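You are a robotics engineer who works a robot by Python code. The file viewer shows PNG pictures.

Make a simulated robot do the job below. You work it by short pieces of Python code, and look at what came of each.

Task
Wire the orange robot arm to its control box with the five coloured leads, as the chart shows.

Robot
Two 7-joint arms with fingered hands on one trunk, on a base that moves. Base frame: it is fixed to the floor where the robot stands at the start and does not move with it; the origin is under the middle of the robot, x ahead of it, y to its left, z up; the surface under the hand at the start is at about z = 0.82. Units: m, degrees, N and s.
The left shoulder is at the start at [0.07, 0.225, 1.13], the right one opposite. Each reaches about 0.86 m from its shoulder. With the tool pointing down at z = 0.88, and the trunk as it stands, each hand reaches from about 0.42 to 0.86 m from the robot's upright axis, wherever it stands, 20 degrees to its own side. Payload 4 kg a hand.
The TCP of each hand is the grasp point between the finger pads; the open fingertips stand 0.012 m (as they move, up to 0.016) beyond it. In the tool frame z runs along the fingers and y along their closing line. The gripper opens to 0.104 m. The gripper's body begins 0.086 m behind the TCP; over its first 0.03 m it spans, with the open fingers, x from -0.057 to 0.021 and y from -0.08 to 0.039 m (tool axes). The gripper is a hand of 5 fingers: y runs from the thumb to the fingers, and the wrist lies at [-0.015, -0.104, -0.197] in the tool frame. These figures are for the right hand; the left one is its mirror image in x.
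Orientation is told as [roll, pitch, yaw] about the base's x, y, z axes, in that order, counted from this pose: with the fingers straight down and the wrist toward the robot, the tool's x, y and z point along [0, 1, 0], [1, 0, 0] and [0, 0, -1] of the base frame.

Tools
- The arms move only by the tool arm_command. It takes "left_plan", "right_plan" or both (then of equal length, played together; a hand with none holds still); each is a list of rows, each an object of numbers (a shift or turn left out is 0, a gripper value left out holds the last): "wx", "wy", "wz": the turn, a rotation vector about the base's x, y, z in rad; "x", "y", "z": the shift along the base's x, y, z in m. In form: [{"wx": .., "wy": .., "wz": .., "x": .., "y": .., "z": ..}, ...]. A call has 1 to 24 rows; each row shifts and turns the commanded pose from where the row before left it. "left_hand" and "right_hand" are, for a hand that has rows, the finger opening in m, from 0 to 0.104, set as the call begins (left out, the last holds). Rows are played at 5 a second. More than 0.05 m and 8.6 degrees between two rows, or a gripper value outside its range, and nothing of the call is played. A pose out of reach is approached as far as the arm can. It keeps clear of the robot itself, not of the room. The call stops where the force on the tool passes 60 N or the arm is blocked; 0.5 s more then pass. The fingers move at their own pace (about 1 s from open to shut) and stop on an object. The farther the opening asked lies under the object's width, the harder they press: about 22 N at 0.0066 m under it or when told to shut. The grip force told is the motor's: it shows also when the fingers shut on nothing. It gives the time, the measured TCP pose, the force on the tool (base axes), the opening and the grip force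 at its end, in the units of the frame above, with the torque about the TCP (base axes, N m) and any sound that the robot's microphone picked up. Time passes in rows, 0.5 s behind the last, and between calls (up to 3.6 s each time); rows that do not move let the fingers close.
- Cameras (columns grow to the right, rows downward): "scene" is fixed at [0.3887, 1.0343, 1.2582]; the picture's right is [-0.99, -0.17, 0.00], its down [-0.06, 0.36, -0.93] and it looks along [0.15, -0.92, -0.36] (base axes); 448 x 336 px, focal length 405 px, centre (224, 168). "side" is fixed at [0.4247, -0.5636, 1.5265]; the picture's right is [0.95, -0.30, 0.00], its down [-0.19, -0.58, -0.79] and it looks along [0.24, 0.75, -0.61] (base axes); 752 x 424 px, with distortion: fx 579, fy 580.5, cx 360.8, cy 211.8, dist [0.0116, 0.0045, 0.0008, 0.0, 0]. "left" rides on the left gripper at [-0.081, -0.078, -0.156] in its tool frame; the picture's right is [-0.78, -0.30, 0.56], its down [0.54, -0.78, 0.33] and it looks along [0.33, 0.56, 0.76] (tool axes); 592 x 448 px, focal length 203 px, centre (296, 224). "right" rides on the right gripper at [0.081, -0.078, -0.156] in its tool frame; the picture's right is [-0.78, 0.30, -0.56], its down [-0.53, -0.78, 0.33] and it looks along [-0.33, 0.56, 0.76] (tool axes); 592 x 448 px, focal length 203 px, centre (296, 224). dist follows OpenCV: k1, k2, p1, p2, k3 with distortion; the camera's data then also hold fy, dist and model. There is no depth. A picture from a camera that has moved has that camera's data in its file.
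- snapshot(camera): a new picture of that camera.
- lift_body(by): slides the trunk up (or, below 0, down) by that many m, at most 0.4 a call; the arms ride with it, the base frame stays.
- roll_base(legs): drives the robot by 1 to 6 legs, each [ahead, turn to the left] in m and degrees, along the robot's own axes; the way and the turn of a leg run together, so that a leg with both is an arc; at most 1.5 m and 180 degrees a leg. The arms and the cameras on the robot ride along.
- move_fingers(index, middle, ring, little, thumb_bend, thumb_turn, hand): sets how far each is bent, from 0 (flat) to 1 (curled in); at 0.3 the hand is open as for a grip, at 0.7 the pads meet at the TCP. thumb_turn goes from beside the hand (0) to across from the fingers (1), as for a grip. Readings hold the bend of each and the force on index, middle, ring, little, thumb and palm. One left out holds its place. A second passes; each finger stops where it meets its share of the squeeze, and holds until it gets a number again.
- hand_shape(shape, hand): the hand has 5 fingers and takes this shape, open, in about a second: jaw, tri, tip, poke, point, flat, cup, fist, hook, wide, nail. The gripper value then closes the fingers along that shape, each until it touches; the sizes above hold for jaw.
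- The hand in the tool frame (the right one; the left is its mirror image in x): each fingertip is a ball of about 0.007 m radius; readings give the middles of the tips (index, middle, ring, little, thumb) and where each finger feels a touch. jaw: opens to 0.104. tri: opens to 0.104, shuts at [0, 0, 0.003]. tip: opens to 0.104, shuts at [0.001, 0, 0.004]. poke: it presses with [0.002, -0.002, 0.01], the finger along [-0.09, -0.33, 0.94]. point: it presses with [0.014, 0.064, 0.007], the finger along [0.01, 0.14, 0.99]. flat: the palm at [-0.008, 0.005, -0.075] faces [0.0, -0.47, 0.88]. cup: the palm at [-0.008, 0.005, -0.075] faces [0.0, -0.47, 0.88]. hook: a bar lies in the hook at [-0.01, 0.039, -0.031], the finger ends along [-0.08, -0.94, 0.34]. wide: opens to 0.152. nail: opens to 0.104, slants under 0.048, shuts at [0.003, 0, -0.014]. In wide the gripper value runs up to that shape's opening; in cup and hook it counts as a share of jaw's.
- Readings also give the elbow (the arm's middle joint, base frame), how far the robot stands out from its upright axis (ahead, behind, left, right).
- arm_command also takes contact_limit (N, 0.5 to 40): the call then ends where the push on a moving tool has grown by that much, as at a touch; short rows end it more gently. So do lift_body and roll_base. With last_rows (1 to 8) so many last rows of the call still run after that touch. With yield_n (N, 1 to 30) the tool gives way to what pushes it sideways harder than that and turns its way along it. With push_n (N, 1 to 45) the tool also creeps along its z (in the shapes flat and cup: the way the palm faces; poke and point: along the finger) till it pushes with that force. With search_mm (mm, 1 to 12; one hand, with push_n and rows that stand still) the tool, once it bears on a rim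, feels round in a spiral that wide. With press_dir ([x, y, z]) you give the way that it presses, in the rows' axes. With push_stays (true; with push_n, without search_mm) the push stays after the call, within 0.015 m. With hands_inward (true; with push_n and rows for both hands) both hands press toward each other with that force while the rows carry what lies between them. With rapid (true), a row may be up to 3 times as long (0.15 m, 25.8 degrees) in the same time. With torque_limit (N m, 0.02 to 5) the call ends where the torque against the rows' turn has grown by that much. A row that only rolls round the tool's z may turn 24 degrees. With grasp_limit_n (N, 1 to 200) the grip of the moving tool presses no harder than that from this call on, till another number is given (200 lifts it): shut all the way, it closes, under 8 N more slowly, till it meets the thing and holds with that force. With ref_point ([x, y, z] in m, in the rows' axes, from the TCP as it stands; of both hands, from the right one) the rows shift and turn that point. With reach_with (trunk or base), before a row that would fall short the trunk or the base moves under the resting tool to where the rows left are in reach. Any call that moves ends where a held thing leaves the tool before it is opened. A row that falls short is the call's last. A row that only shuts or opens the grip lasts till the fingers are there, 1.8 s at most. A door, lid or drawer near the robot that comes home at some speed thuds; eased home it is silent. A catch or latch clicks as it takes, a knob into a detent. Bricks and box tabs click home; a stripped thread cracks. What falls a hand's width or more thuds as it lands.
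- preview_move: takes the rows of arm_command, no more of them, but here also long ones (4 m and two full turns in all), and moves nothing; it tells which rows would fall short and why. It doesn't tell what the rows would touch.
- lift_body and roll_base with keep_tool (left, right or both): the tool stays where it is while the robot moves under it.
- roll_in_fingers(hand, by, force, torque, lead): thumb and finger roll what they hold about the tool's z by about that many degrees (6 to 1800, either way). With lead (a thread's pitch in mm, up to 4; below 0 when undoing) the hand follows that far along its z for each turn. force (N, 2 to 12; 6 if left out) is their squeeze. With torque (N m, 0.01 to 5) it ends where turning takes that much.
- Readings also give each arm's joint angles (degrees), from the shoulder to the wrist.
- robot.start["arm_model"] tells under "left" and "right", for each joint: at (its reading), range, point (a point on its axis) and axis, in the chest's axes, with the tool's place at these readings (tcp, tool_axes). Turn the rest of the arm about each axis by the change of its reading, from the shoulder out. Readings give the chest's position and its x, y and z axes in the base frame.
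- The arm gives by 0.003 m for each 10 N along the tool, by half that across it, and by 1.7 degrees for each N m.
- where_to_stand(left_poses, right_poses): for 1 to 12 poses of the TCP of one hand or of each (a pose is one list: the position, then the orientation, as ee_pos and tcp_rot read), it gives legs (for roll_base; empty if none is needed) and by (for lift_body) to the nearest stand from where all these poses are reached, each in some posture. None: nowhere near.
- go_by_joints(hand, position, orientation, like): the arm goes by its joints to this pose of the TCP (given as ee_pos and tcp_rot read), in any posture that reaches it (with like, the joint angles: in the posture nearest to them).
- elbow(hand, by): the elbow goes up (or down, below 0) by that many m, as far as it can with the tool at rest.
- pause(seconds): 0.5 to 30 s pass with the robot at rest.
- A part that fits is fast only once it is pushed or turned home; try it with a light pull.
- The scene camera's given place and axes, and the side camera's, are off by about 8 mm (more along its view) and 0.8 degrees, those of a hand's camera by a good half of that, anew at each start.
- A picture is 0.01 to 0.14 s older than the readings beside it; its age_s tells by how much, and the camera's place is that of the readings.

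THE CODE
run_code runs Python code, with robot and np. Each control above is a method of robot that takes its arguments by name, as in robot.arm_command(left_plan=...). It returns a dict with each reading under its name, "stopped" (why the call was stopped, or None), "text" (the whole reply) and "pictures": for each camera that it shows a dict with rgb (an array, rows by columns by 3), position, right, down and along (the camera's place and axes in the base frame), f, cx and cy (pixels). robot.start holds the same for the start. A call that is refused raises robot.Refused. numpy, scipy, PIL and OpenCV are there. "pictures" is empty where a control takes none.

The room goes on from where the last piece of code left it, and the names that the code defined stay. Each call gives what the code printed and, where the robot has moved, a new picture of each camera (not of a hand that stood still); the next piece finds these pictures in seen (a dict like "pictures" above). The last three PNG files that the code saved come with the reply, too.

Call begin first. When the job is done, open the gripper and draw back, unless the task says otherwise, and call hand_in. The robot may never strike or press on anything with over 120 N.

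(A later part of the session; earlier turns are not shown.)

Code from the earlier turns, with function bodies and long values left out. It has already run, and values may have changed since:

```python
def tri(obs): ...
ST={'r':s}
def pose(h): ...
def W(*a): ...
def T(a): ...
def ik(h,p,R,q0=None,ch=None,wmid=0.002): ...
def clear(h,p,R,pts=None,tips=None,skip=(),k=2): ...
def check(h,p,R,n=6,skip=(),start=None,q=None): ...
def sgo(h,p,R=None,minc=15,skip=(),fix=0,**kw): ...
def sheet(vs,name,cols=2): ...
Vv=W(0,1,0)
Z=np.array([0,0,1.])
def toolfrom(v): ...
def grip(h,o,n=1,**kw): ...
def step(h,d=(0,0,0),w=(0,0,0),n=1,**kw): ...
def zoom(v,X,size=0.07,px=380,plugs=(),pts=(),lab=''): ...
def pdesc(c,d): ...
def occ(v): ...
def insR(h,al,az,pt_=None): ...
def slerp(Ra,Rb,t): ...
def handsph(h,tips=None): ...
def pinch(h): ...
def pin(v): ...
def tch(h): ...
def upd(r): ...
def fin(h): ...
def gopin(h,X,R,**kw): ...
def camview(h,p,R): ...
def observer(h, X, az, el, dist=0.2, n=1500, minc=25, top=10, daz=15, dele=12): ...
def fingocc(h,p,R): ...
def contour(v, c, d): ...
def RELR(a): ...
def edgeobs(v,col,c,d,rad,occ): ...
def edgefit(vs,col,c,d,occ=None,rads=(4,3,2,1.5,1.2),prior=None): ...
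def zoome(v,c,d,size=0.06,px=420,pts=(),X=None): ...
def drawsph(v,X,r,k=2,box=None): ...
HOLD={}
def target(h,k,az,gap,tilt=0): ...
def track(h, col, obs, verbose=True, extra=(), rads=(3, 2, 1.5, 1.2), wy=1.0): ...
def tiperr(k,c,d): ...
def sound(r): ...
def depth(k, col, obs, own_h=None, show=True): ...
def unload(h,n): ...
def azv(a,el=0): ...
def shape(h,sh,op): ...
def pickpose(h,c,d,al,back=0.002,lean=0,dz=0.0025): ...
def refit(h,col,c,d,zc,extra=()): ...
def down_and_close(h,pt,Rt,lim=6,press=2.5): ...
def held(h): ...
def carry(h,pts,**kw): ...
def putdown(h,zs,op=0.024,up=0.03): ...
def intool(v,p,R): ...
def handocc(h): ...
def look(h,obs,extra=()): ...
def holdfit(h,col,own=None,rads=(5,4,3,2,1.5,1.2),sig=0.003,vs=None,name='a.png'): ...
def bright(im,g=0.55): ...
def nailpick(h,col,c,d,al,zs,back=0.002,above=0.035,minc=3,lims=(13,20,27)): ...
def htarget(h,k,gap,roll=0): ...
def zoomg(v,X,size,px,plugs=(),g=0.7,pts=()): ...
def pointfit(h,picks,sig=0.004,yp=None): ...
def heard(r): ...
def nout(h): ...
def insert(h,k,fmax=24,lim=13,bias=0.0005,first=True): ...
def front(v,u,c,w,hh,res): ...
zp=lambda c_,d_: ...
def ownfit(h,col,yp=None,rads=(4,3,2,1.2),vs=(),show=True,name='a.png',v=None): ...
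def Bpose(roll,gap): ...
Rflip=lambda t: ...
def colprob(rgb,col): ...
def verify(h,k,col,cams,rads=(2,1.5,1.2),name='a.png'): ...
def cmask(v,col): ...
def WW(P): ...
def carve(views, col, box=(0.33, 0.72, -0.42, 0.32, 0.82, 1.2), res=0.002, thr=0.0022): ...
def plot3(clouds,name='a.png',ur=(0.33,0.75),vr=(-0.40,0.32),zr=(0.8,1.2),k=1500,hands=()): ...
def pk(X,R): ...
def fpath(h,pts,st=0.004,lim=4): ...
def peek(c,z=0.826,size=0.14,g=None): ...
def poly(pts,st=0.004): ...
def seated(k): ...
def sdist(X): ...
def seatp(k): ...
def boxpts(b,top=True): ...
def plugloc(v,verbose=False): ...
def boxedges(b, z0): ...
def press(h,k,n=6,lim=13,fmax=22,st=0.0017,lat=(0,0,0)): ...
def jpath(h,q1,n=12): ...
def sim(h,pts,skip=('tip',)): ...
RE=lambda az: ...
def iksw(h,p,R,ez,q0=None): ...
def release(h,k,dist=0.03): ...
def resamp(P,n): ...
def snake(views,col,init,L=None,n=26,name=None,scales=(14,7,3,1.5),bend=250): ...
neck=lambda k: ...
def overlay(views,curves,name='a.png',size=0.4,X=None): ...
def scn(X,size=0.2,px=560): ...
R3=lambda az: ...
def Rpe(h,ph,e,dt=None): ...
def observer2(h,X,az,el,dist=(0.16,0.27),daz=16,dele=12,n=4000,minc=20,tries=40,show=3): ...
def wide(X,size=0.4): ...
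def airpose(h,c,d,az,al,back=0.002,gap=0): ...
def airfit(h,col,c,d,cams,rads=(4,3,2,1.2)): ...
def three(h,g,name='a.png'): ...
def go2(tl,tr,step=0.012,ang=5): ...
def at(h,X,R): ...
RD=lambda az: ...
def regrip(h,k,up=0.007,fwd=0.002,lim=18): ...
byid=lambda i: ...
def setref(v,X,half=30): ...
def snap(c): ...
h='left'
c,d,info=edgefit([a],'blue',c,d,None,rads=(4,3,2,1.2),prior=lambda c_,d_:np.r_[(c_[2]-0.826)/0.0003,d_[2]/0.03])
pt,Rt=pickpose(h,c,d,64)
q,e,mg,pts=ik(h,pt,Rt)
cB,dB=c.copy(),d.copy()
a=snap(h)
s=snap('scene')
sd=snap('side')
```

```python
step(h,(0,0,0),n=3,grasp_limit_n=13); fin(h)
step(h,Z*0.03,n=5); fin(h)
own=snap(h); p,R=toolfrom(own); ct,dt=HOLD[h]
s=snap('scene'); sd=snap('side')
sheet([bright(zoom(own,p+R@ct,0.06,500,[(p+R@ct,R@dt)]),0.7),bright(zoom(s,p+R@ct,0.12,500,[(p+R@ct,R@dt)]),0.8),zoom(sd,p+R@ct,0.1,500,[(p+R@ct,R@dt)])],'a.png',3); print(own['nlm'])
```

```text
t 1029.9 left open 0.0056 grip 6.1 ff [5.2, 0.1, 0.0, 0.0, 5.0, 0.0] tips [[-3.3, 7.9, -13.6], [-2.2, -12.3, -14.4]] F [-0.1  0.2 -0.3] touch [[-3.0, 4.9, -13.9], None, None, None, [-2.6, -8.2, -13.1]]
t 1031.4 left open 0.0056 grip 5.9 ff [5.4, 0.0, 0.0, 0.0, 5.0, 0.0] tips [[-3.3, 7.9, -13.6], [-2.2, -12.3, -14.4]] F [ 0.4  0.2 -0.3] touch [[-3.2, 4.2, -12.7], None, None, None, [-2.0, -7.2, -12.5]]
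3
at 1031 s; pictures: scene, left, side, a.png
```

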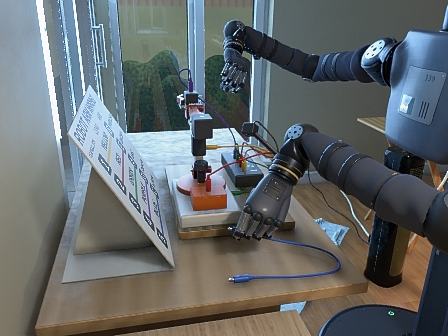

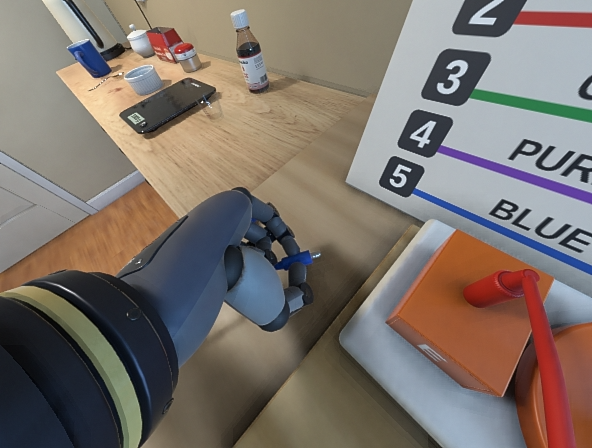

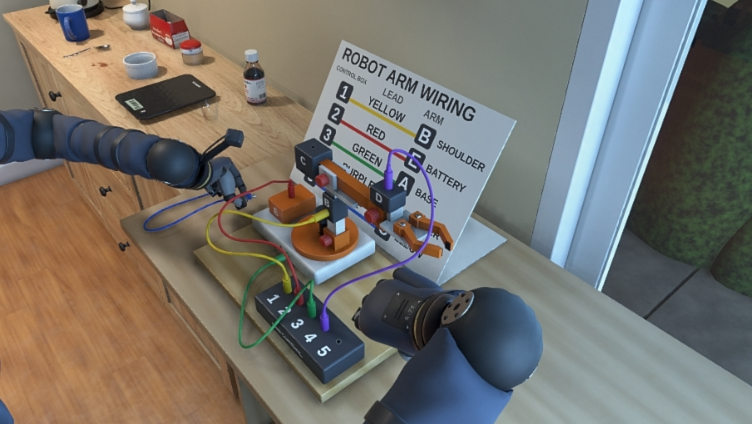

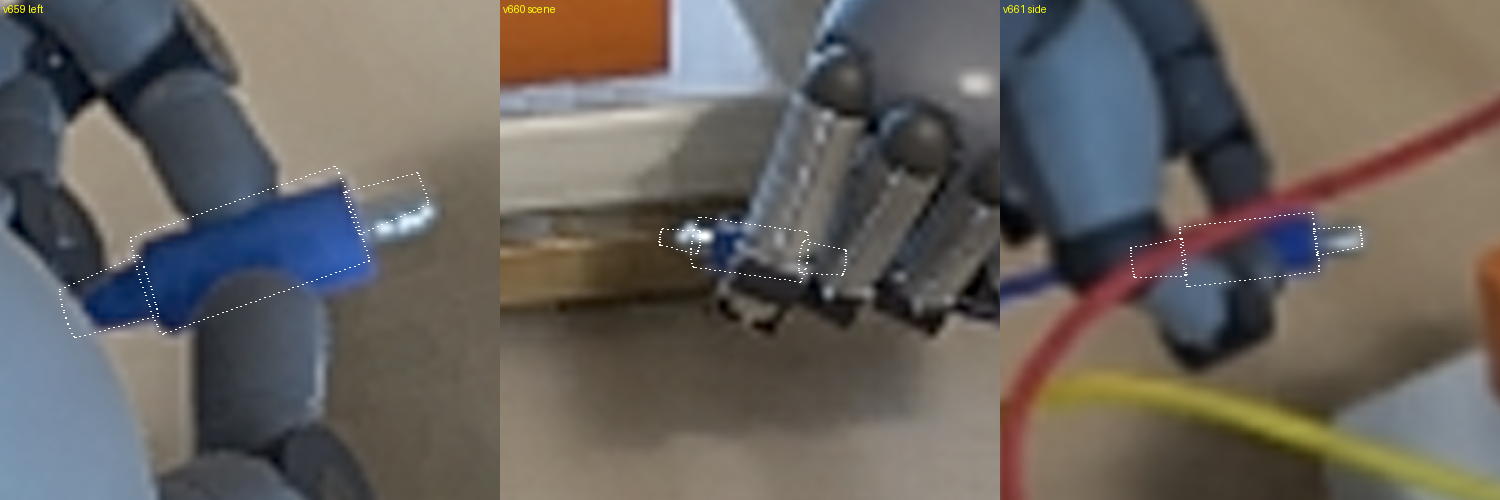

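```python
step(h,-Z*0.015,n=3)
r=grip(h,0.0,3,grasp_limit_n=10); fin(h); print(r['text'][:1500])
own=snap(h); p,R=toolfrom(own); ct,dt=HOLD[h]
s=snap('scene'); sd=snap('side')
sheet([bright(zoom(own,p+R@ct,0.06,500,[(p+R@ct,R@dt)]),0.7),bright(zoom(s,p+R@ct,0.12,500,[(p+R@ct,R@dt)]),0.8),zoom(sd,p+R@ct,0.1,500,[(p+R@ct,R@dt)])],'a.png',3); print(own['nlm'])
```

```text
t 1033.2 left open 0.0055 grip 4.0 ff [4.4, 0.0, 0.0, 0.0, 4.1, 0.1] tips [[-3.3, 7.9, -13.6], [-2.2, -12.3, -14.4]] F [-0.3 -0.4 -0.3] touch [[-4.0, 2.2, -12.8], None, None, None, [-3.0, -8.0, -12.7]]
time: 1033.2
left_ee_pos: [0.481, 0.3483, 0.8359]
left_tcp_rot: [-26.0, -0.2, 83.4]
left_wrist_force: [-0.1, -0.5, -0.3]
left_mean force: [0.16, -0.05, -0.31]
left_torque: [0.03, 0.0, -0.01]
left_opening: 0.0055
left_grip_force: 4.0
left_shape: nail
left_bend: [0.75, 1.0, 1.0, 1.0, 0.5, 1.0]
left_finger forces: [4.4, 0.0, 0.0, 0.0, 4.1, 0.1]
left_fingertips: [[-0.0033, 0.0079, -0.0136], [0.0082, -0.0025, -0.057], [0.0248, -0.0051, -0.064], [0.0364, -0.0065, -0.0709], [-0.0022, -0.0123, -0.0144]]
left_touch: [[-0.004, 0.0022, -0.0128], -, -, -, [-0.003, -0.008, -0.0127]]
left_joint angles: [57.4, 32.4, -73.0, 108.2, 19.1, -102.8, 132.8]
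left_elbow: [0.1483, 0.4755, 0.9803]
right_ee_pos: [0.5959, -0.1901, 1.0193]
right_tcp_rot: [-30.3, -2.3, 127.5]
right_wrist_force: [-0.1, -0.5, 0.1]
right_mean force: [0.11, -0.09, -0.04]
right_torque: [0.01, 0.01, -0.02]
right_opening: 0.021
right_grip_force: 0.1
right_shape: nail
right_bend: [0.72, 0.93, 0.95, 0.96, 0.5, 1.0]
right_finger forces: [0.0, 0.0, 0.0, 0.1, 0.0, 0.1]
right_fingertips: [[0.0036, 0.0187, -0.0129], [-0.0095, -0.0047, -0.0473], [-0.0256, -0.0076, -0.0556], [-0.0362, -0.0086, -0.0619], [0.0036, -0.0183, -0.0141]]
right_joint angles: [39.6, 74.7, -16.3, 91.9, 121.1, -89.9, -99.2]
right_elbow: [0.3351, -0.4485, 1.0726]
left joints allow a turn about the tool's z of: [360.0, -50.0]
trunk travel left (down, up): [-0.624, 0.316]
robot x, y, heading: [0.0007, -0.0009, 21.8]
stands out: [0.598, 0.27, 0.456, 0.605]
chest positi
3
at 1033 s; pictures: scene, left, side, a.png
```

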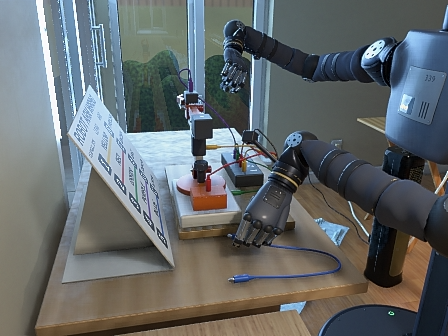

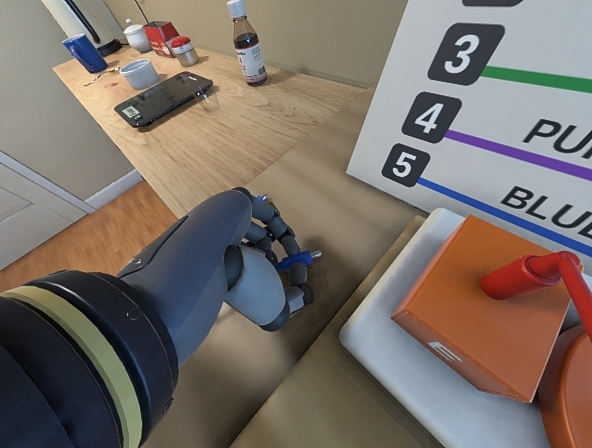

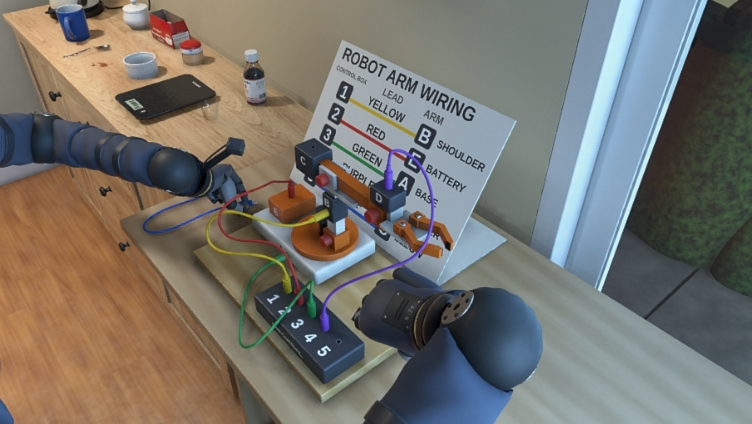

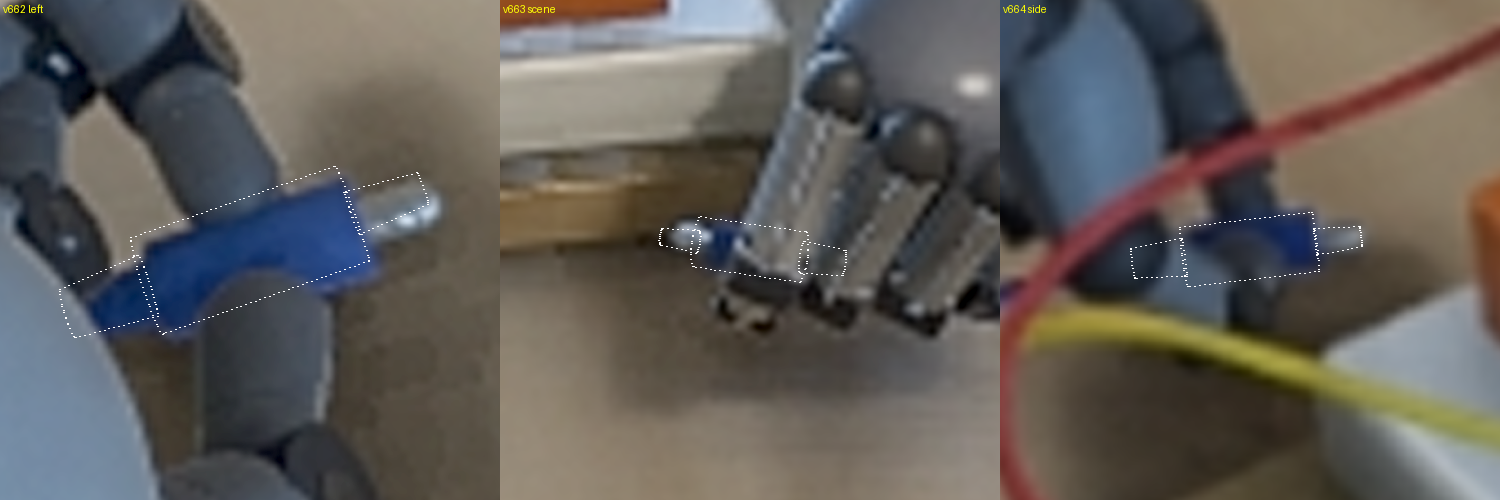

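```python
step(h,(0,0,0),n=3,grasp_limit_n=14); fin(h)
ct,dt=HOLD[h]; HOLD[h]=(np.array([-0.0035,-0.0018,-0.0105]),dt)
path=[(W(0.56,0.18,0.93),Rpe(h,-40,0)),(W(0.54,0.21,1.03),Rpe(h,-70,0)),(W(0.53,0.22,1.10),Rpe(h,-105,10)),(W(0.53,0.22,1.17),Rpe(h,-135,30)),(W(0.54,0.22,1.24),Rpe(h,-165,50)),(W(0.55,0.22,1.31),Rpe(h,170,65)),(W(0.55,0.22,1.38),Rpe(h,150,72))]
sim(h,path)
```

```text
t 1033.9 left open 0.005 grip 6.3 ff [5.5, 0.0, 0.0, 0.0, 5.1, 0.0] tips [[-3.3, 7.9, -13.6], [-2.2, -12.3, -14.4]] F [-0.3  0.1 -0.4] touch [[-3.8, 2.9, -13.4], None, None, None, [-2.9, -8.4, -13.0]]
[0.56 0.18 0.93] ([(34, 'base', 'thumb'), (36, 'board', 'thumb'), np.float64(0.17)], 13, np.float64(0.0), array([ 77.,  47., -84., 120.,  37., -93., 129.]))
[0.54 0.21 1.03] ([(112, 'E', 'thumb'), (112, 'base', 'thumb'), np.float64(0.17)], 20, np.float64(0.0), array([ 86.,  64., -74., 122.,  62., -71.,  89.]))
[0.53 0.22 1.1 ] ([(192, 'redc', 'thumb'), (201, 'E', 'index'), np.float64(0.17)], 24, np.float64(0.0), array([ 96.,  63., -72., 107.,  93., -72.,  37.]))
[0.53 0.22 1.17] ([(228, 'redc', 'index'), (230, 'Cbox', 'index'), np.float64(0.17)], 34, np.float64(0.0), array([110.,  55., -77.,  97., 102., -81.,   0.]))
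[0.54 0.22 1.24] ([(249, 'Cbox', 'index'), (272, 'redc', 'index'), np.float64(0.17)], 32, np.float64(0.0), array([114.,  51., -72.,  88., 108., -83., -37.]))
[0.55 0.22 1.31] ([(291, 'Cbox', 'index'), (325, 'redc', 'index'), np.float64(0.17)], 27, np.float64(0.0), array([114.,  46., -63.,  75., 116., -88., -69.]))
[0.55 0.22 1.38] ([(345, 'Cbox', 'index'), (351, 'table', 'upper'), np.float64(0.17)], 14, np.float64(0.0), array([ 120.,   35.,  -58.,   50.,  124., -101.,  -93.]))
at 1034 s; pictures: scene, side
```

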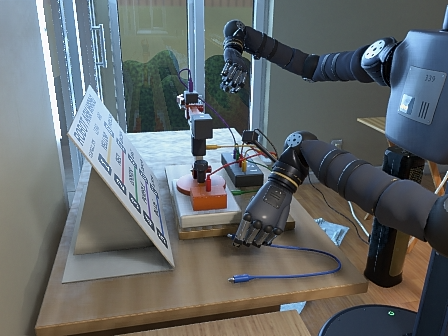

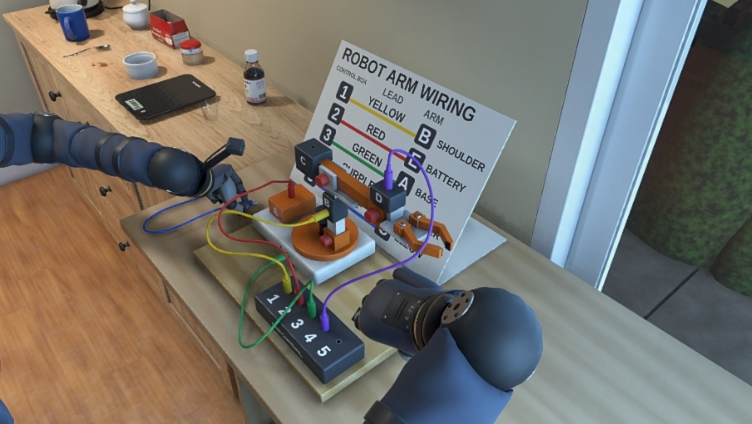

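```python
ok=carry(h,[(W(0.56,0.165,0.93),Rpe(h,-38,0)),(W(0.54,0.17,1.03),Rpe(h,-65,0)),(W(0.53,0.17,1.10),Rpe(h,-100,10))]); print(ok)
```

```text
left T [0.5654 0.166  0.9151] err [ 1.6  3.1 -0.6] 0.4deg F [-0.3  0.3  0.7] open 0.0054 grip 6.6 q [  64   41  -68  118   29 -102  123] [(31, 'base', 'thumb'), (34, 'board', 'thumb'), np.float64(0.17)]
left T [0.5442 0.1671 1.0146] err [ 1.8  0.6 -1.1] 0.3deg F [ 0.7 -0.2 -0.1] open 0.0054 grip 6.1 q [ 72  52 -58 123  52 -87  95] [(96, 'E', 'thumb'), (100, 'base', 'thumb'), np.float64(0.17)]
left T [0.5297 0.1659 1.0844] err [-0.7 -2.3 -0.8] 0.3deg F [0.1 0.8 0.2] open 0.005 grip 6.2 q [ 82  51 -52 111  78 -85  51] [(152, 'redc', 'thumb'), (167, 'yelc', 'thumb'), np.float64(0.17)]
t 1041.4 left open 0.005 grip 6.2 ff [6.5, 0.1, 0.0, 0.1, 5.8, 0.0] tips [[-3.3, 7.9, -13.6], [-2.2, -12.3, -14.4]] F [0.1 0.8 0.2] touch [[-2.2, 3.3, -10.9], None, None, None, [-1.8, -8.2, -12.4]]
True
at 1041 s; pictures: scene, left, side
```

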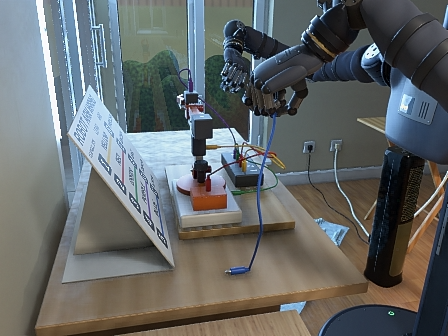

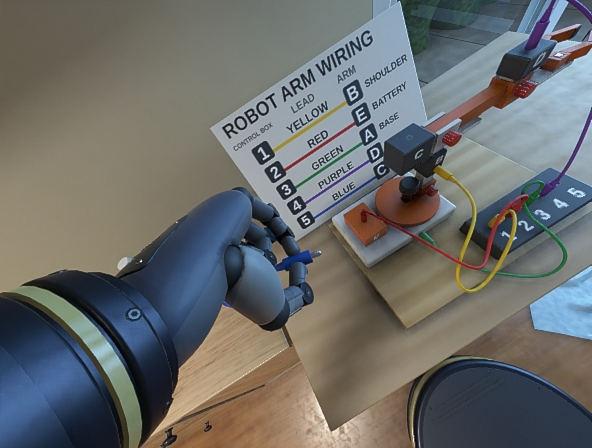

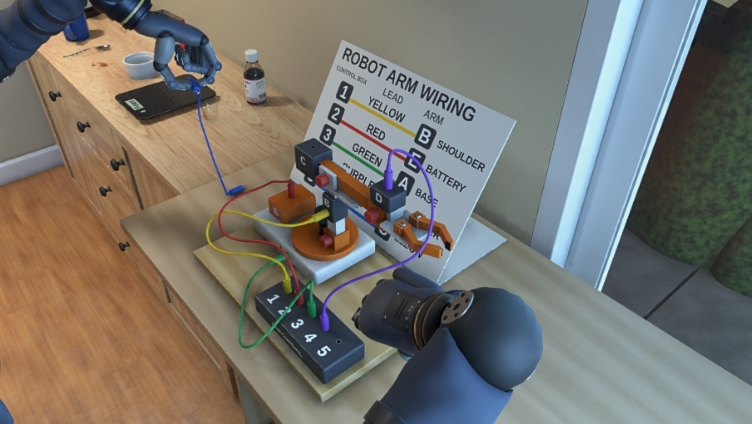

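```python
ok=carry(h,[(W(0.53,0.19,1.17),Rpe(h,-135,30)),(W(0.53,0.20,1.24),Rpe(h,-165,50)),(W(0.52,0.20,1.31),Rpe(h,175,62)),(W(0.50,0.17,1.37),Rpe(h,165,70))]); print(ok)
upd(robot.pause(seconds=2))
own=snap(h); p,R=toolfrom(own); ct,dt=HOLD[h]
bright(zoom(own,p+R@ct,0.06,500,[(p+R@ct,R@dt)]),0.7).save('a.png')
```

```text
left T [0.5319 0.1932 1.1549] err [-1.   1.3 -0.6] 0.3deg F [ 0.   0.6 -0.3] open 0.005 grip 6.4 q [ 92  46 -50  98  89 -94   6] [(187, 'Cbox', 'index'), (195, 'redc', 'index'), np.float64(0.17)]
left T [0.5354 0.2004 1.2295] err [-2.8 -1.   1.9] 0.3deg F [ 0.   0.1 -0.7] open 0.0055 grip 6.4 q [ 97  44 -45  92  94 -96 -30] [(229, 'Cbox', 'index'), (255, 'redc', 'index'), np.float64(0.17)]
left T [0.5317 0.1988 1.2999] err [1.2 0.4 0.4] 0.5deg F [ 0.5 -0.1 -1. ] open 0.0055 grip 6.3 q [103  40 -40  83 101 -98 -53] [(282, 'Cbox', 'index'), (315, 'redc', 'index'), np.float64(0.17)]
left T [0.5127 0.1668 1.3595] err [ 1.3  0.6 -1.6] 0.4deg F [-0.6  0.4 -1. ] open 0.0045 grip 6.4 q [ 108   35  -37   78  104 -100  -60] [(335, 'Cbox', 'index'), (354, 'table', 'upper'), np.float64(0.17)]
t 1051.5 left open 0.0045 grip 6.4 ff [5.6, 0.1, 0.0, 0.0, 5.1, 0.1] tips [[-4.7, 7.2, -14.5], [-3.4, -13.2, -14.8]] F [-0.6  0.4 -1. ] touch [[-1.5, 2.6, -10.9], None, None, None, [-3.0, -7.4, -12.4]]
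True
at 1054 s; pictures: scene, left, side, a.png
```

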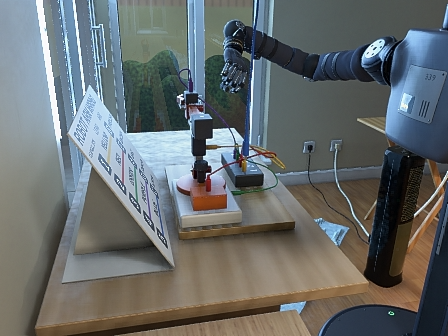

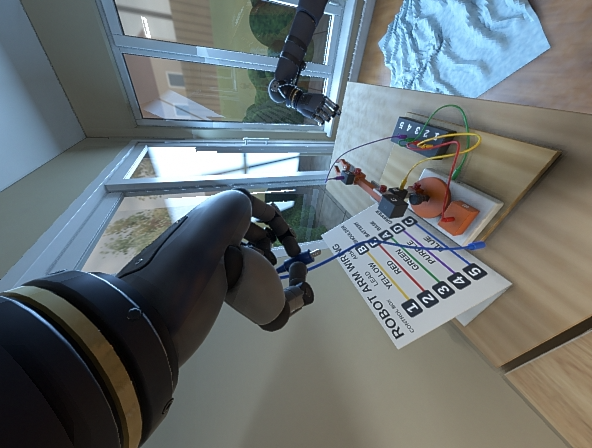

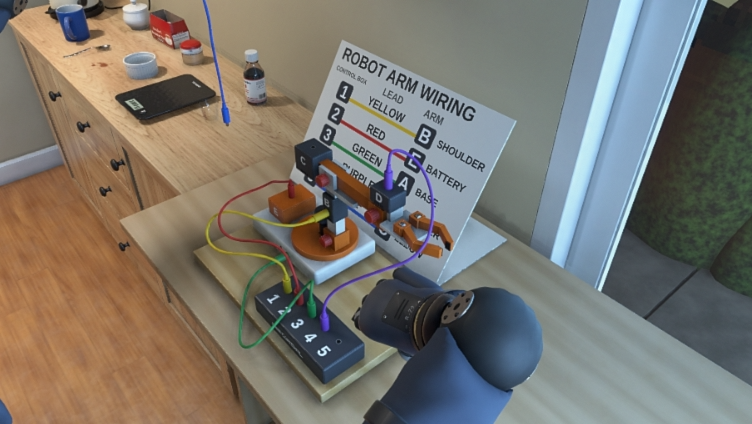

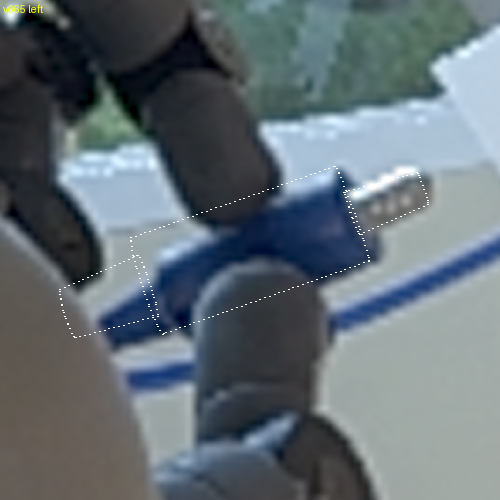

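```python
sd=snap('side'); sc=snap('scene'); own=snap(h)
X=tri([(sd,(226,116)),(sc,(246,151)),(own,(478,245))]); print(X)
X0=X[0] if isinstance(X,tuple) else X
print(T(X0)); p,R=pose(h); print(T(p+R@pinch(h)))
sheet([bright(zoom(v,X0,0.1,500),0.8) for v in (sd,sc,own)],'a.png',3)
```

```text
(array([0.4667, 0.3586, 1.0286]), [2.0, 3.1, 2.2])
[0.5671 0.1576 1.0286]
[0.502  0.1706 1.3688]
at 1054 s; pictures: a.png
```

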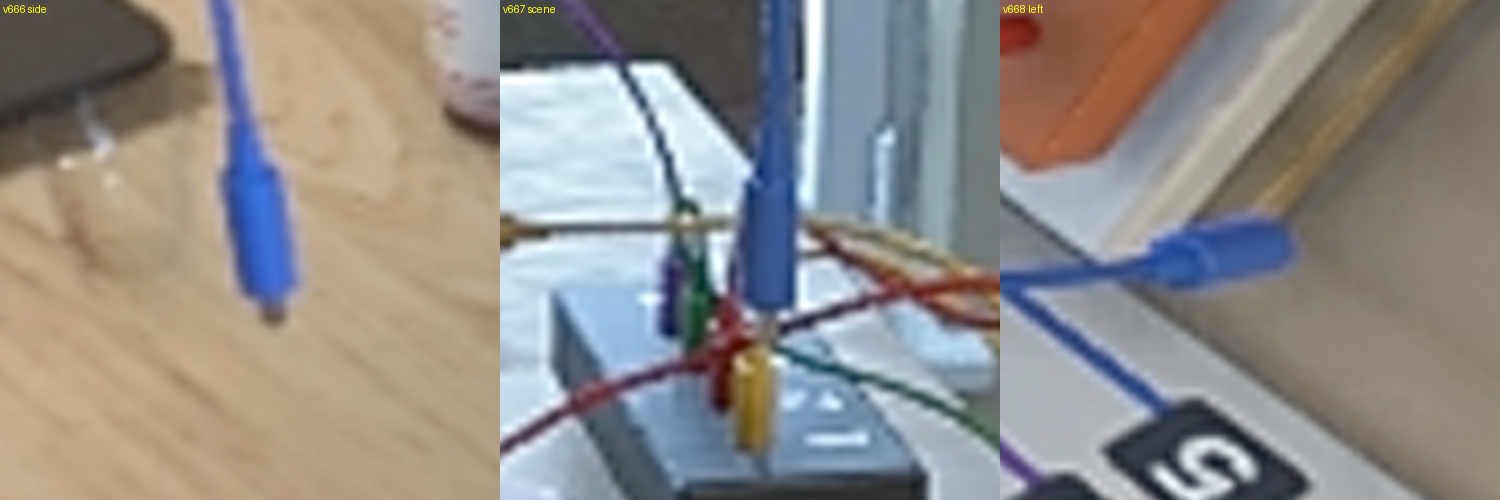

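```python
path=[(W(0.45,0.06,1.41),Rpe(h,160,72)),(W(0.425,-0.09,1.41),Rpe(h,152,73)),(W(0.42,-0.21,1.40),Rpe(h,146,74))]
sim(h,path)
for az in (20,30,40):
    pR,RR=airpose('right',W(0.478,-0.243,1.06),-Z,az,71)
    q,e,mg,pts=ik('right',pR,RR); print(az,q.round(0),round(mg),round(e,1),clear('right',pR,RR,pts,skip=('tip',),k=3))
```

```text
[0.45 0.06 1.41] ([(359, 'table', 'upper'), (371, 'Cbox', 'index'), np.float64(0.17)], 26, np.float64(0.0), array([123.,  30., -54.,  79., 115., -86., -54.]))
[ 0.42 -0.09  1.41] ([(352, 'purc', 'index'), (369, 'yelc', 'upper'), np.float64(1.0)], 30, np.float64(0.0), array([124.,  11., -54.,  73., 110., -79., -52.]))
[ 0.42 -0.21  1.4 ] ([(307, 'other', 'index'), (317, 'purc', 'thumb'), np.float64(1.0)], 18, np.float64(0.0), array([127.,  -5., -59.,  58., 111., -71., -59.]))
20 [  12.   54.   11.  124.  105.  -61. -106.] 20 0.0 [(78, 'purc', 'thumb'), (95, 'grip', 'thumb'), (102, 'Dbox', 'thumb')]
30 [  19.   49.   10.  117.  112.  -73. -114.] 27 0.0 [(73, 'purc', 'thumb'), (88, 'grip', 'thumb'), (94, 'Dbox', 'thumb')]
40 [  25.   48.    5.  109.  119.  -82. -122.] 33 0.0 [(69, 'purc', 'thumb'), (82, 'grip', 'thumb'), (87, 'Dbox', 'thumb')]
at 1054 s; pictures: none, as the robot has not moved
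```

```python
ok=carry(h,path[:2]); print(ok)
upd(robot.pause(seconds=1))
```

```text
left T [0.4599 0.0539 1.4033] err [-1.4 -1.3  1.8] 0.6deg F [-0.6 -0.4  0.1] open 0.0044 grip 5.6 q [116  23 -39  79 103 -95 -51] [(359, 'table', 'upper'), (371, 'Cbox', 'index'), np.float64(0.17)]
left T [ 0.4364 -0.0968  1.4004] err [ 0.8 -0.4 -1.4] 0.6deg F [-0.8 -0.7  0.1] open 0.0044 grip 6.5 q [119   6 -44  73 100 -86 -50] [(352, 'purc', 'index'), (367, 'yelc', 'upper'), np.float64(1.0)]
t 1060.9 left open 0.0044 grip 6.5 ff [4.9, 0.1, 0.1, 0.0, 4.9, 0.0] tips [[-3.5, 8.1, -13.9], [-3.4, -12.7, -15.5]] F [-0.8 -0.7  0.1] touch [[-3.1, 3.1, -11.2], None, None, None, [-2.2, -7.2, -9.9]]
True
at 1062 s; pictures: scene, left, side
```

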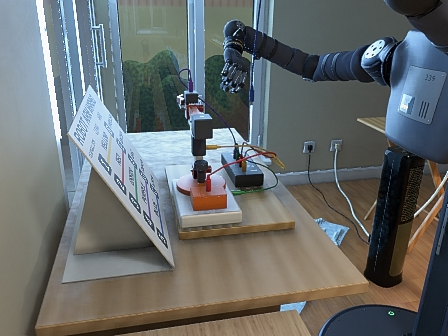

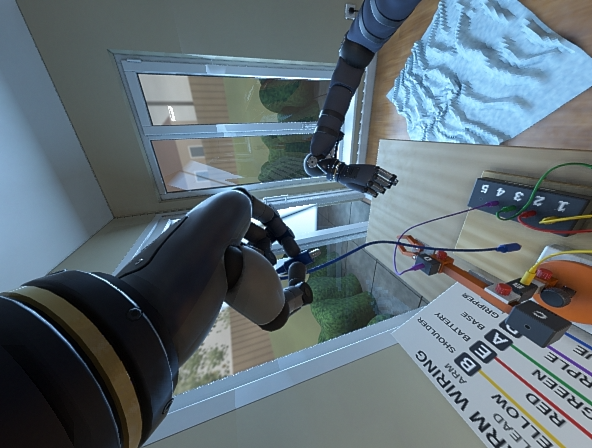

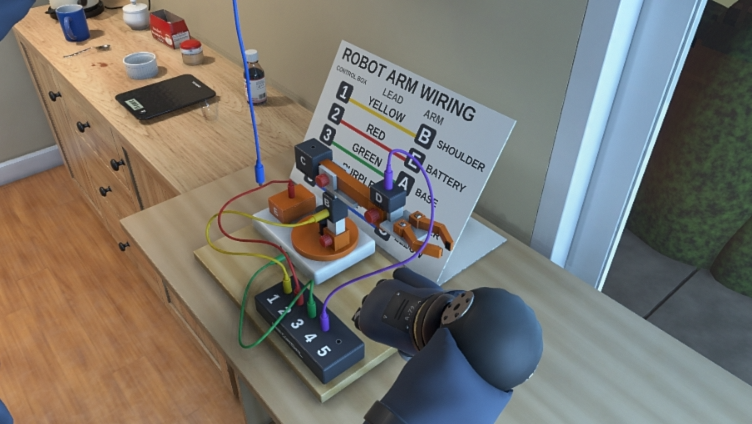

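```python
own=snap(h); p,R=toolfrom(own); ct,dt=HOLD[h]
bright(zoom(own,p+R@ct,0.06,600,[(p+R@ct,R@dt)]),0.55).save('a.png')
```

```text
at 1065 s; pictures: a.png
```

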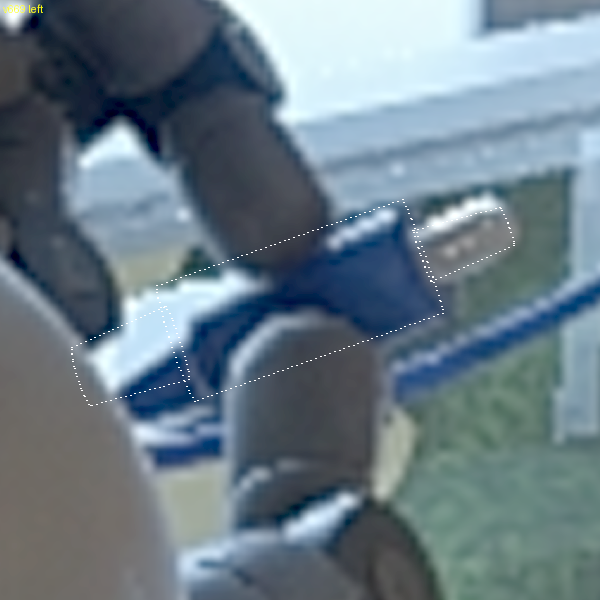

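```python
pR,RR=airpose('right',W(0.478,-0.243,1.06),-Z,30,71,gap=0.06)
print(check('right',pR,RR,skip=('tip',)))
Rl=Rpe('left',146,70)
r=go2((at('left',W(0.42,-0.21,1.40),Rl)[0] if isinstance(at('left',W(0.42,-0.21,1.40),Rl),tuple) else at('left',W(0.42,-0.21,1.40),Rl),Rl),(pR,RR))
grip('right',0.026,1,grasp_limit_n=6)
fin('left')
sd=snap('side'); sc=snap('scene'); ro=snap('right'); lo=snap('left')
X0=W(0.478,-0.243,1.06)
sheet([bright(zoom(v,X0,0.12,480),0.8) for v in (sd,sc,ro,lo)],'a.png',4)
```

```text
([(113, 'grip', 'c_little'), (114, 'purc', 'index'), np.float64(0.17)], 21, np.float64(0.0), array([   6.,   50.,   26.,  123.,  117.,  -78., -115.]))
left T [ 0.4294 -0.218   1.3904] err [-0.1 -0.7 -0.7] 0.4deg F [ 0.2 -0.4 -0.2] open 0.0053 grip 6.1 q [128  -8 -57  51 112 -77 -60] 
right T [ 0.4376 -0.2652  1.0584] err [ 0.6  0.3 -1.7] 0.2deg F [-0.5 -1.3 -0.3] open 0.021 grip 0.0 q [  -3   61   26  122  126  -66 -122] 
t 1068.2 left open 0.0053 grip 6.5 ff [5.6, 0.0, 0.0, 0.1, 5.6, 0.0] tips [[-3.5, 8.1, -13.9], [-3.2, -11.5, -15.5]] F [-0.4 -0.2  0.6] touch [[-2.1, 2.9, -11.0], None, None, None, [-2.2, -6.3, -10.8]]
at 1069 s; pictures: scene, right, left, side, a.png
```

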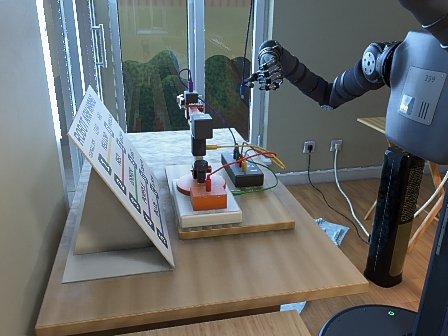

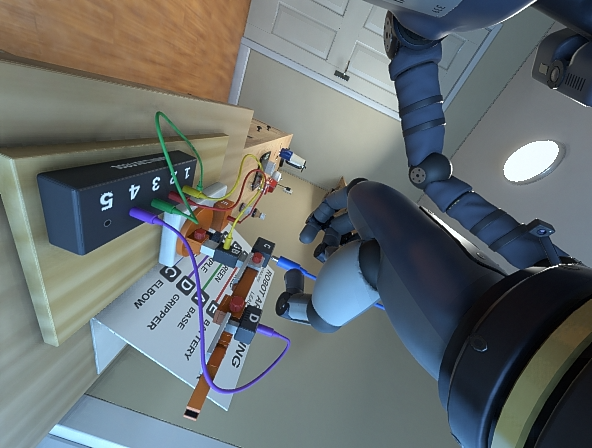

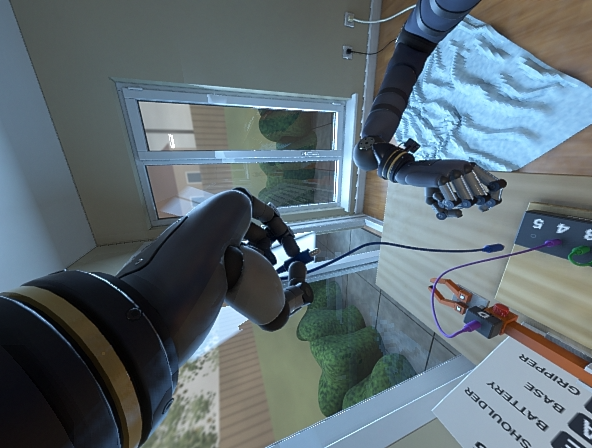

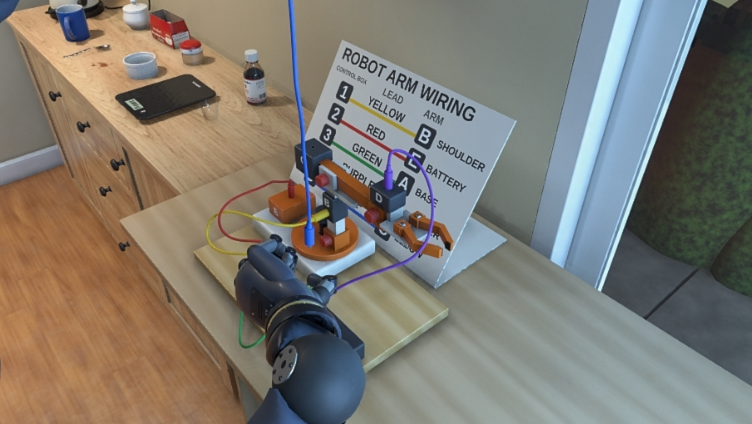

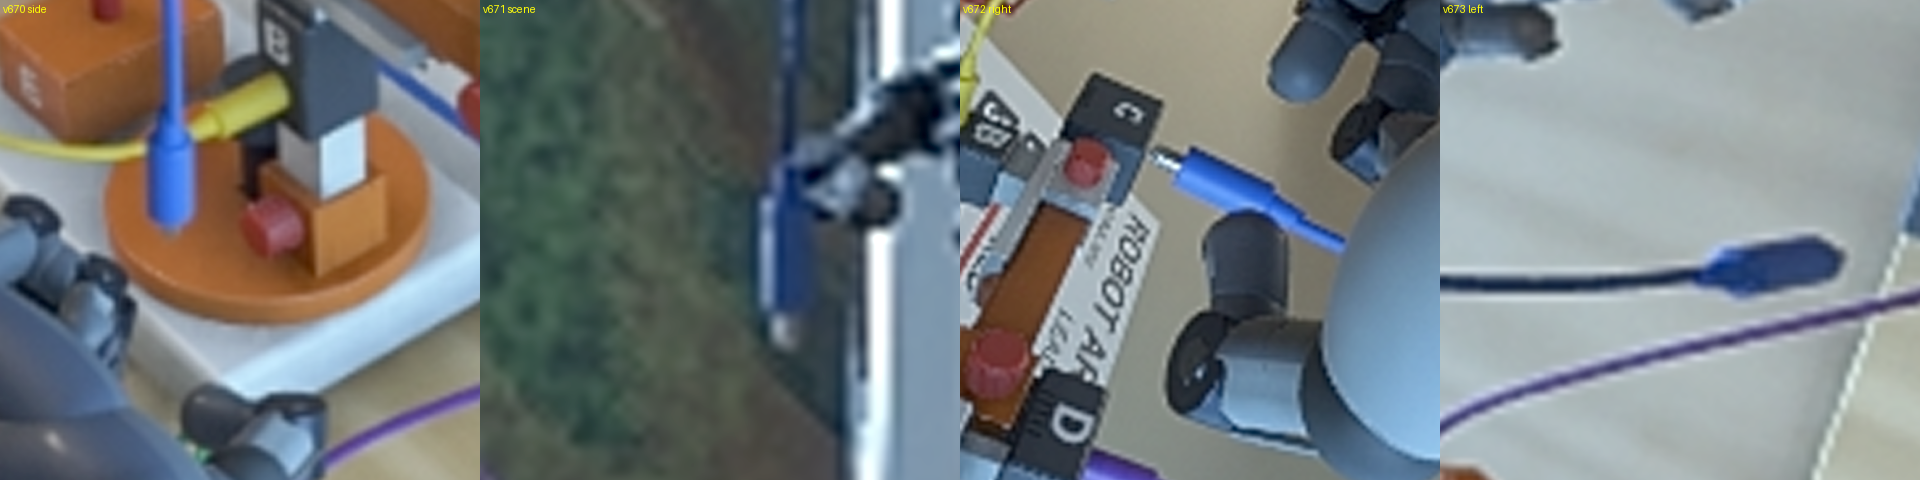

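```python
X,e=tri([(sd,(310,234)),(ro,(290,264)),(lo,(494,248))]); print(T(X),e)
c,d,p,R=airfit('right','blue',X,-Z,['side'])
pR,RR=airpose('right',c,d,30,71,gap=0.022)
sgo('right',pR,RR,minc=10,skip=('tip',),step=0.012)
c,d,p,R=airfit('right','blue',c,d,['side']); fin('left')
```

```text
[ 0.4758 -0.2244  1.0632] [1.5, 0.8, 0.7]
c [ 0.4765 -0.236   1.0622] d [-0.05   0.019 -0.999] az 158.8 el -86.9 n [34, 22] med 0.15 tipsd 0.77mm angsd 1.9 bias [-0.48 -0.21] lm [16, 9] in tool [-19.2   5.5  45.3] [0.956 0.042 0.289]
right T [ 0.4683 -0.2399  1.0629] err [-0.1 -0.4  0.3] 0.3deg F [-0.4 -0.   0.1] open 0.0251 grip 0.0 q [  10   66    9  119  127  -60 -120] [(88, 'purc', 'thumb'), (107, 'grip', 'thumb'), np.float64(1.0)]
c [ 0.4771 -0.2405  1.0615] d [ 0.249  0.351 -0.902] az 54.7 el -64.5 n [46, 53] med 0.14 tipsd 1.59mm angsd 2.5 bias [0.02 0.07] lm [17, 9] in tool [-2.8 -5.3  7.5] [0.707 0.142 0.693]
t 1072.2 left open 0.0053 grip 6.2 ff [5.7, 0.1, 0.0, 0.1, 5.6, 0.0] tips [[-3.5, 8.1, -13.9], [-3.2, -11.5, -15.5]] F [-0.1  0.7  0. ] touch [[-1.9, 3.2, -10.7], None, None, None, [-1.7, -6.9, -11.6]]
at 1072 s; pictures: scene, right, side, a.png
```

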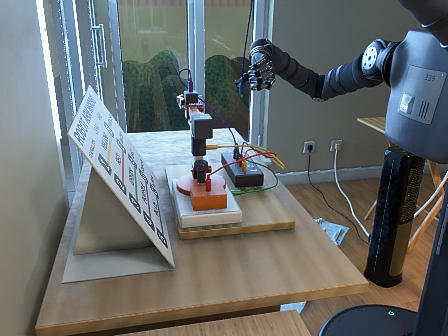

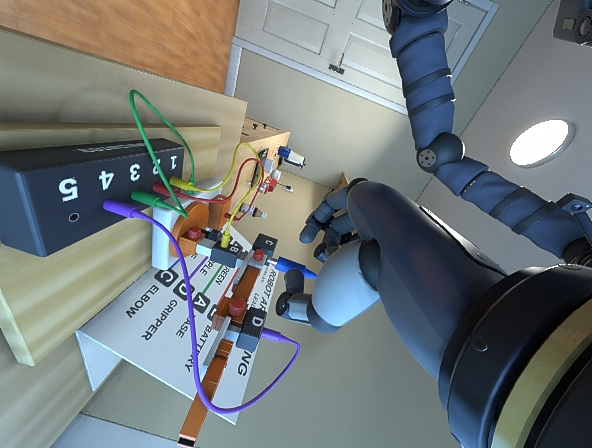

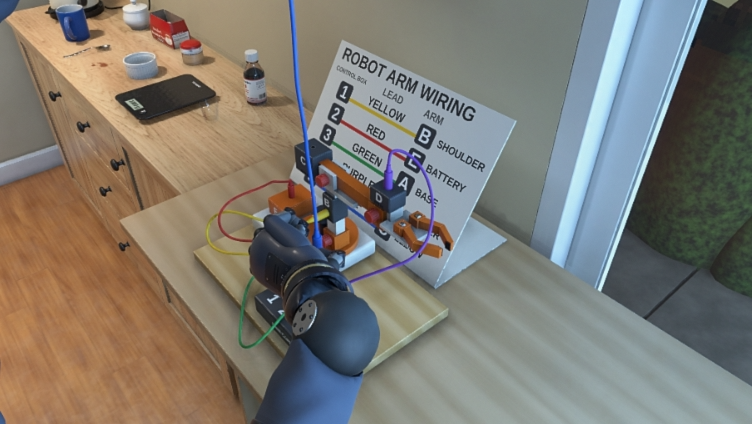

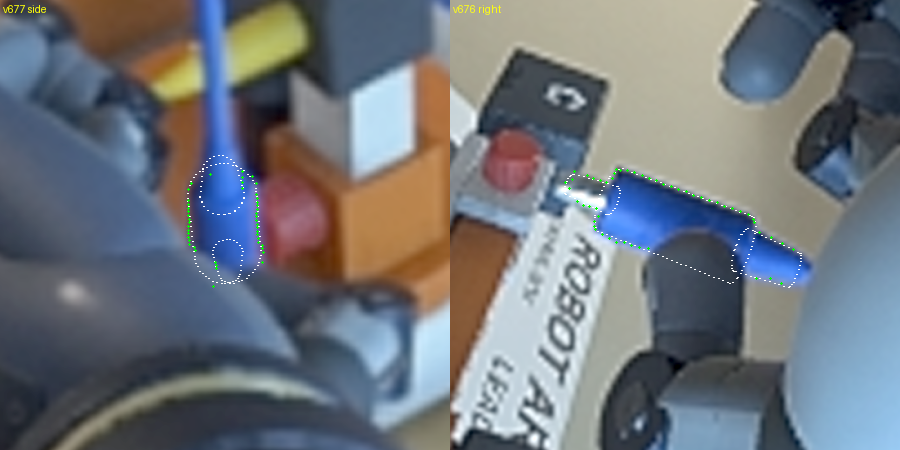

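```python
def airfit2(h,col,c,d,cams,rads=(5,4,3,2,1.2),ds=0.02,show=True):
    own=snap(h); p,R=toolfrom(own); vs=[snap(x) for x in cams]+[own]; X,r=handocc(h); c0,d0=c,d
    c,d,info=edgefit(vs,col,c,d,(X@R.T+p,r),rads=rads,prior=lambda cc,dd:np.r_[(cc-c0)/0.005*0.35,(dd-d0)/ds*0.35])
    print(ST['r']['time'],pdesc(c,d),info,'in tool',(R.T@(c-p)*1000).round(1),(R.T@d).round(3))
    return c,d,p,R,[bright(zoome(v,c,d,0.08,320),0.75) for v in vs]
ims=[]
c=W(0.477,-0.239,1.062)
for i in range(4):
    c,d,p,R,im=airfit2('right','blue',c,-Z,['side','scene']); ims+=im
    upd(robot.pause(seconds=0.5))
sheet(ims,'a.png',6); fin('left')
```

```text
1072.2 c [ 0.4612 -0.2606  1.0597] d [-0.011  0.006 -1.   ] az 150.1 el -89.3 n [5, 47, 32] med 0.10 tipsd 0.64mm angsd 1.1 bias [-0.04  0.32 -0.82] in tool [  7.  -14.7 -14.1] [ 0.935 -0.029  0.354]
1072.7 c [ 0.4608 -0.2619  1.0597] d [-0.004  0.006 -1.   ] az 126.2 el -89.6 n [4, 51, 32] med 0.08 tipsd 0.67mm angsd 1.2 bias [ 0.06  0.31 -0.64] in tool [  7.3 -15.7 -14.9] [ 0.934 -0.034  0.357]
1073.2 c [ 0.4609 -0.2616  1.0595] d [-0.011  0.004 -1.   ] az 157.3 el -89.3 n [6, 52, 34] med 0.10 tipsd 0.63mm angsd 1.1 bias [ 0.18  0.28 -0.79] in tool [  7.3 -15.6 -14.5] [ 0.936 -0.032  0.351]
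1073.7 c [ 0.4608 -0.2618  1.0596] d [-0.011  0.002 -1.   ] az 169.5 el -89.4 n [5, 51, 32] med 0.08 tipsd 0.64mm angsd 1.1 bias [ 0.05  0.3  -0.67] in tool [  7.3 -15.8 -14.7] [ 0.936 -0.034  0.35 ]
t 1074.2 left open 0.0053 grip 6.3 ff [5.6, 0.0, 0.0, 0.0, 5.5, 0.0] tips [[-3.5, 8.1, -13.9], [-3.2, -11.5, -15.5]] F [ 0.2 -1.1 -0.6] touch [[-1.8, 2.2, -11.1], None, None, None, [-1.8, -6.4, -10.9]]
at 1074 s; pictures: scene, side, a.png
```

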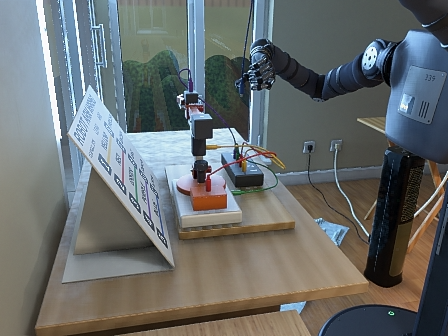

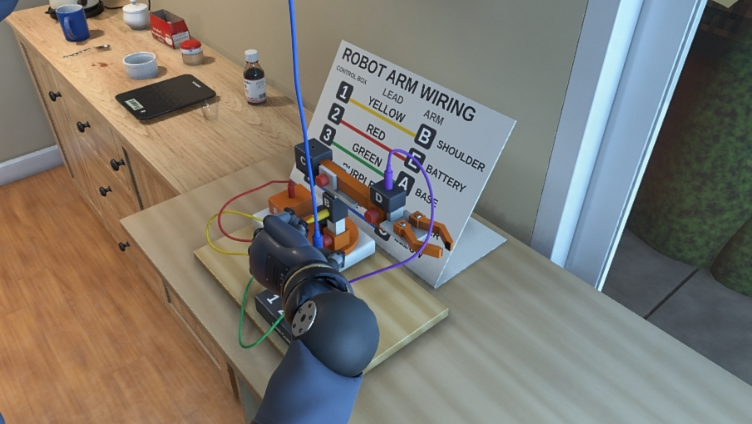

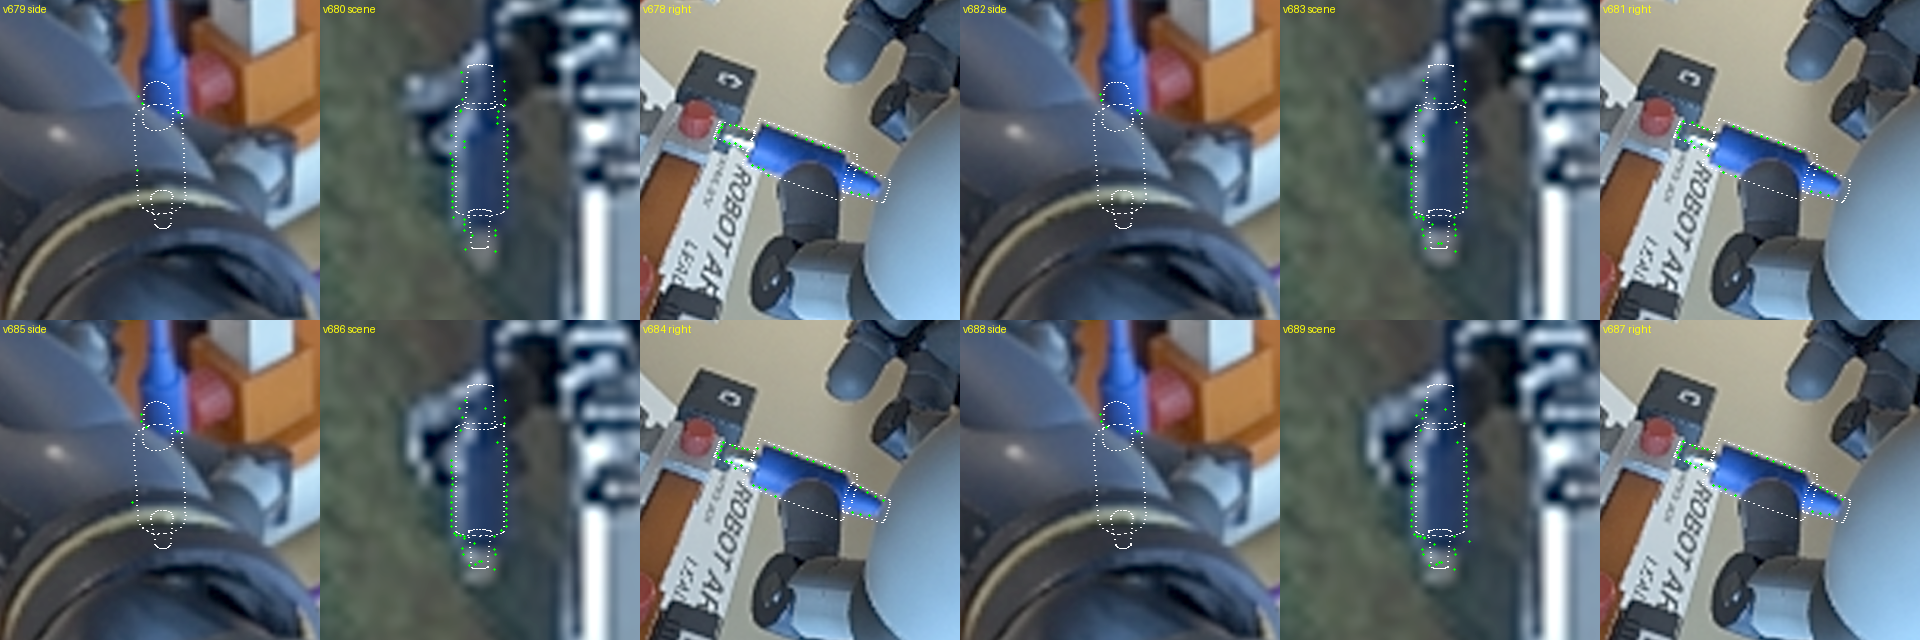

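```python
sd=snap('side'); ro=snap('right'); lo=snap('left'); print(lo['nlm'])
c=W(0.477,-0.237,1.062)
c,d,p,R,im=airfit2('right','blue',c,-Z,['side','left'],ds=0.03)
sheet([x.resize((560,560)) for x in im],'a.png',3)
```

```text
5
1074.2 c [ 0.4742 -0.2449  1.0615] d [-0.009  0.016 -1.   ] az 120.0 el -88.9 n [36, 60, 53] med 0.16 tipsd 0.26mm angsd 0.7 bias [ 0.22 -0.24 -0.14] in tool [-1.4 -7.8  3.5] [ 0.934 -0.022  0.358]
at 1074 s; pictures: a.png
```

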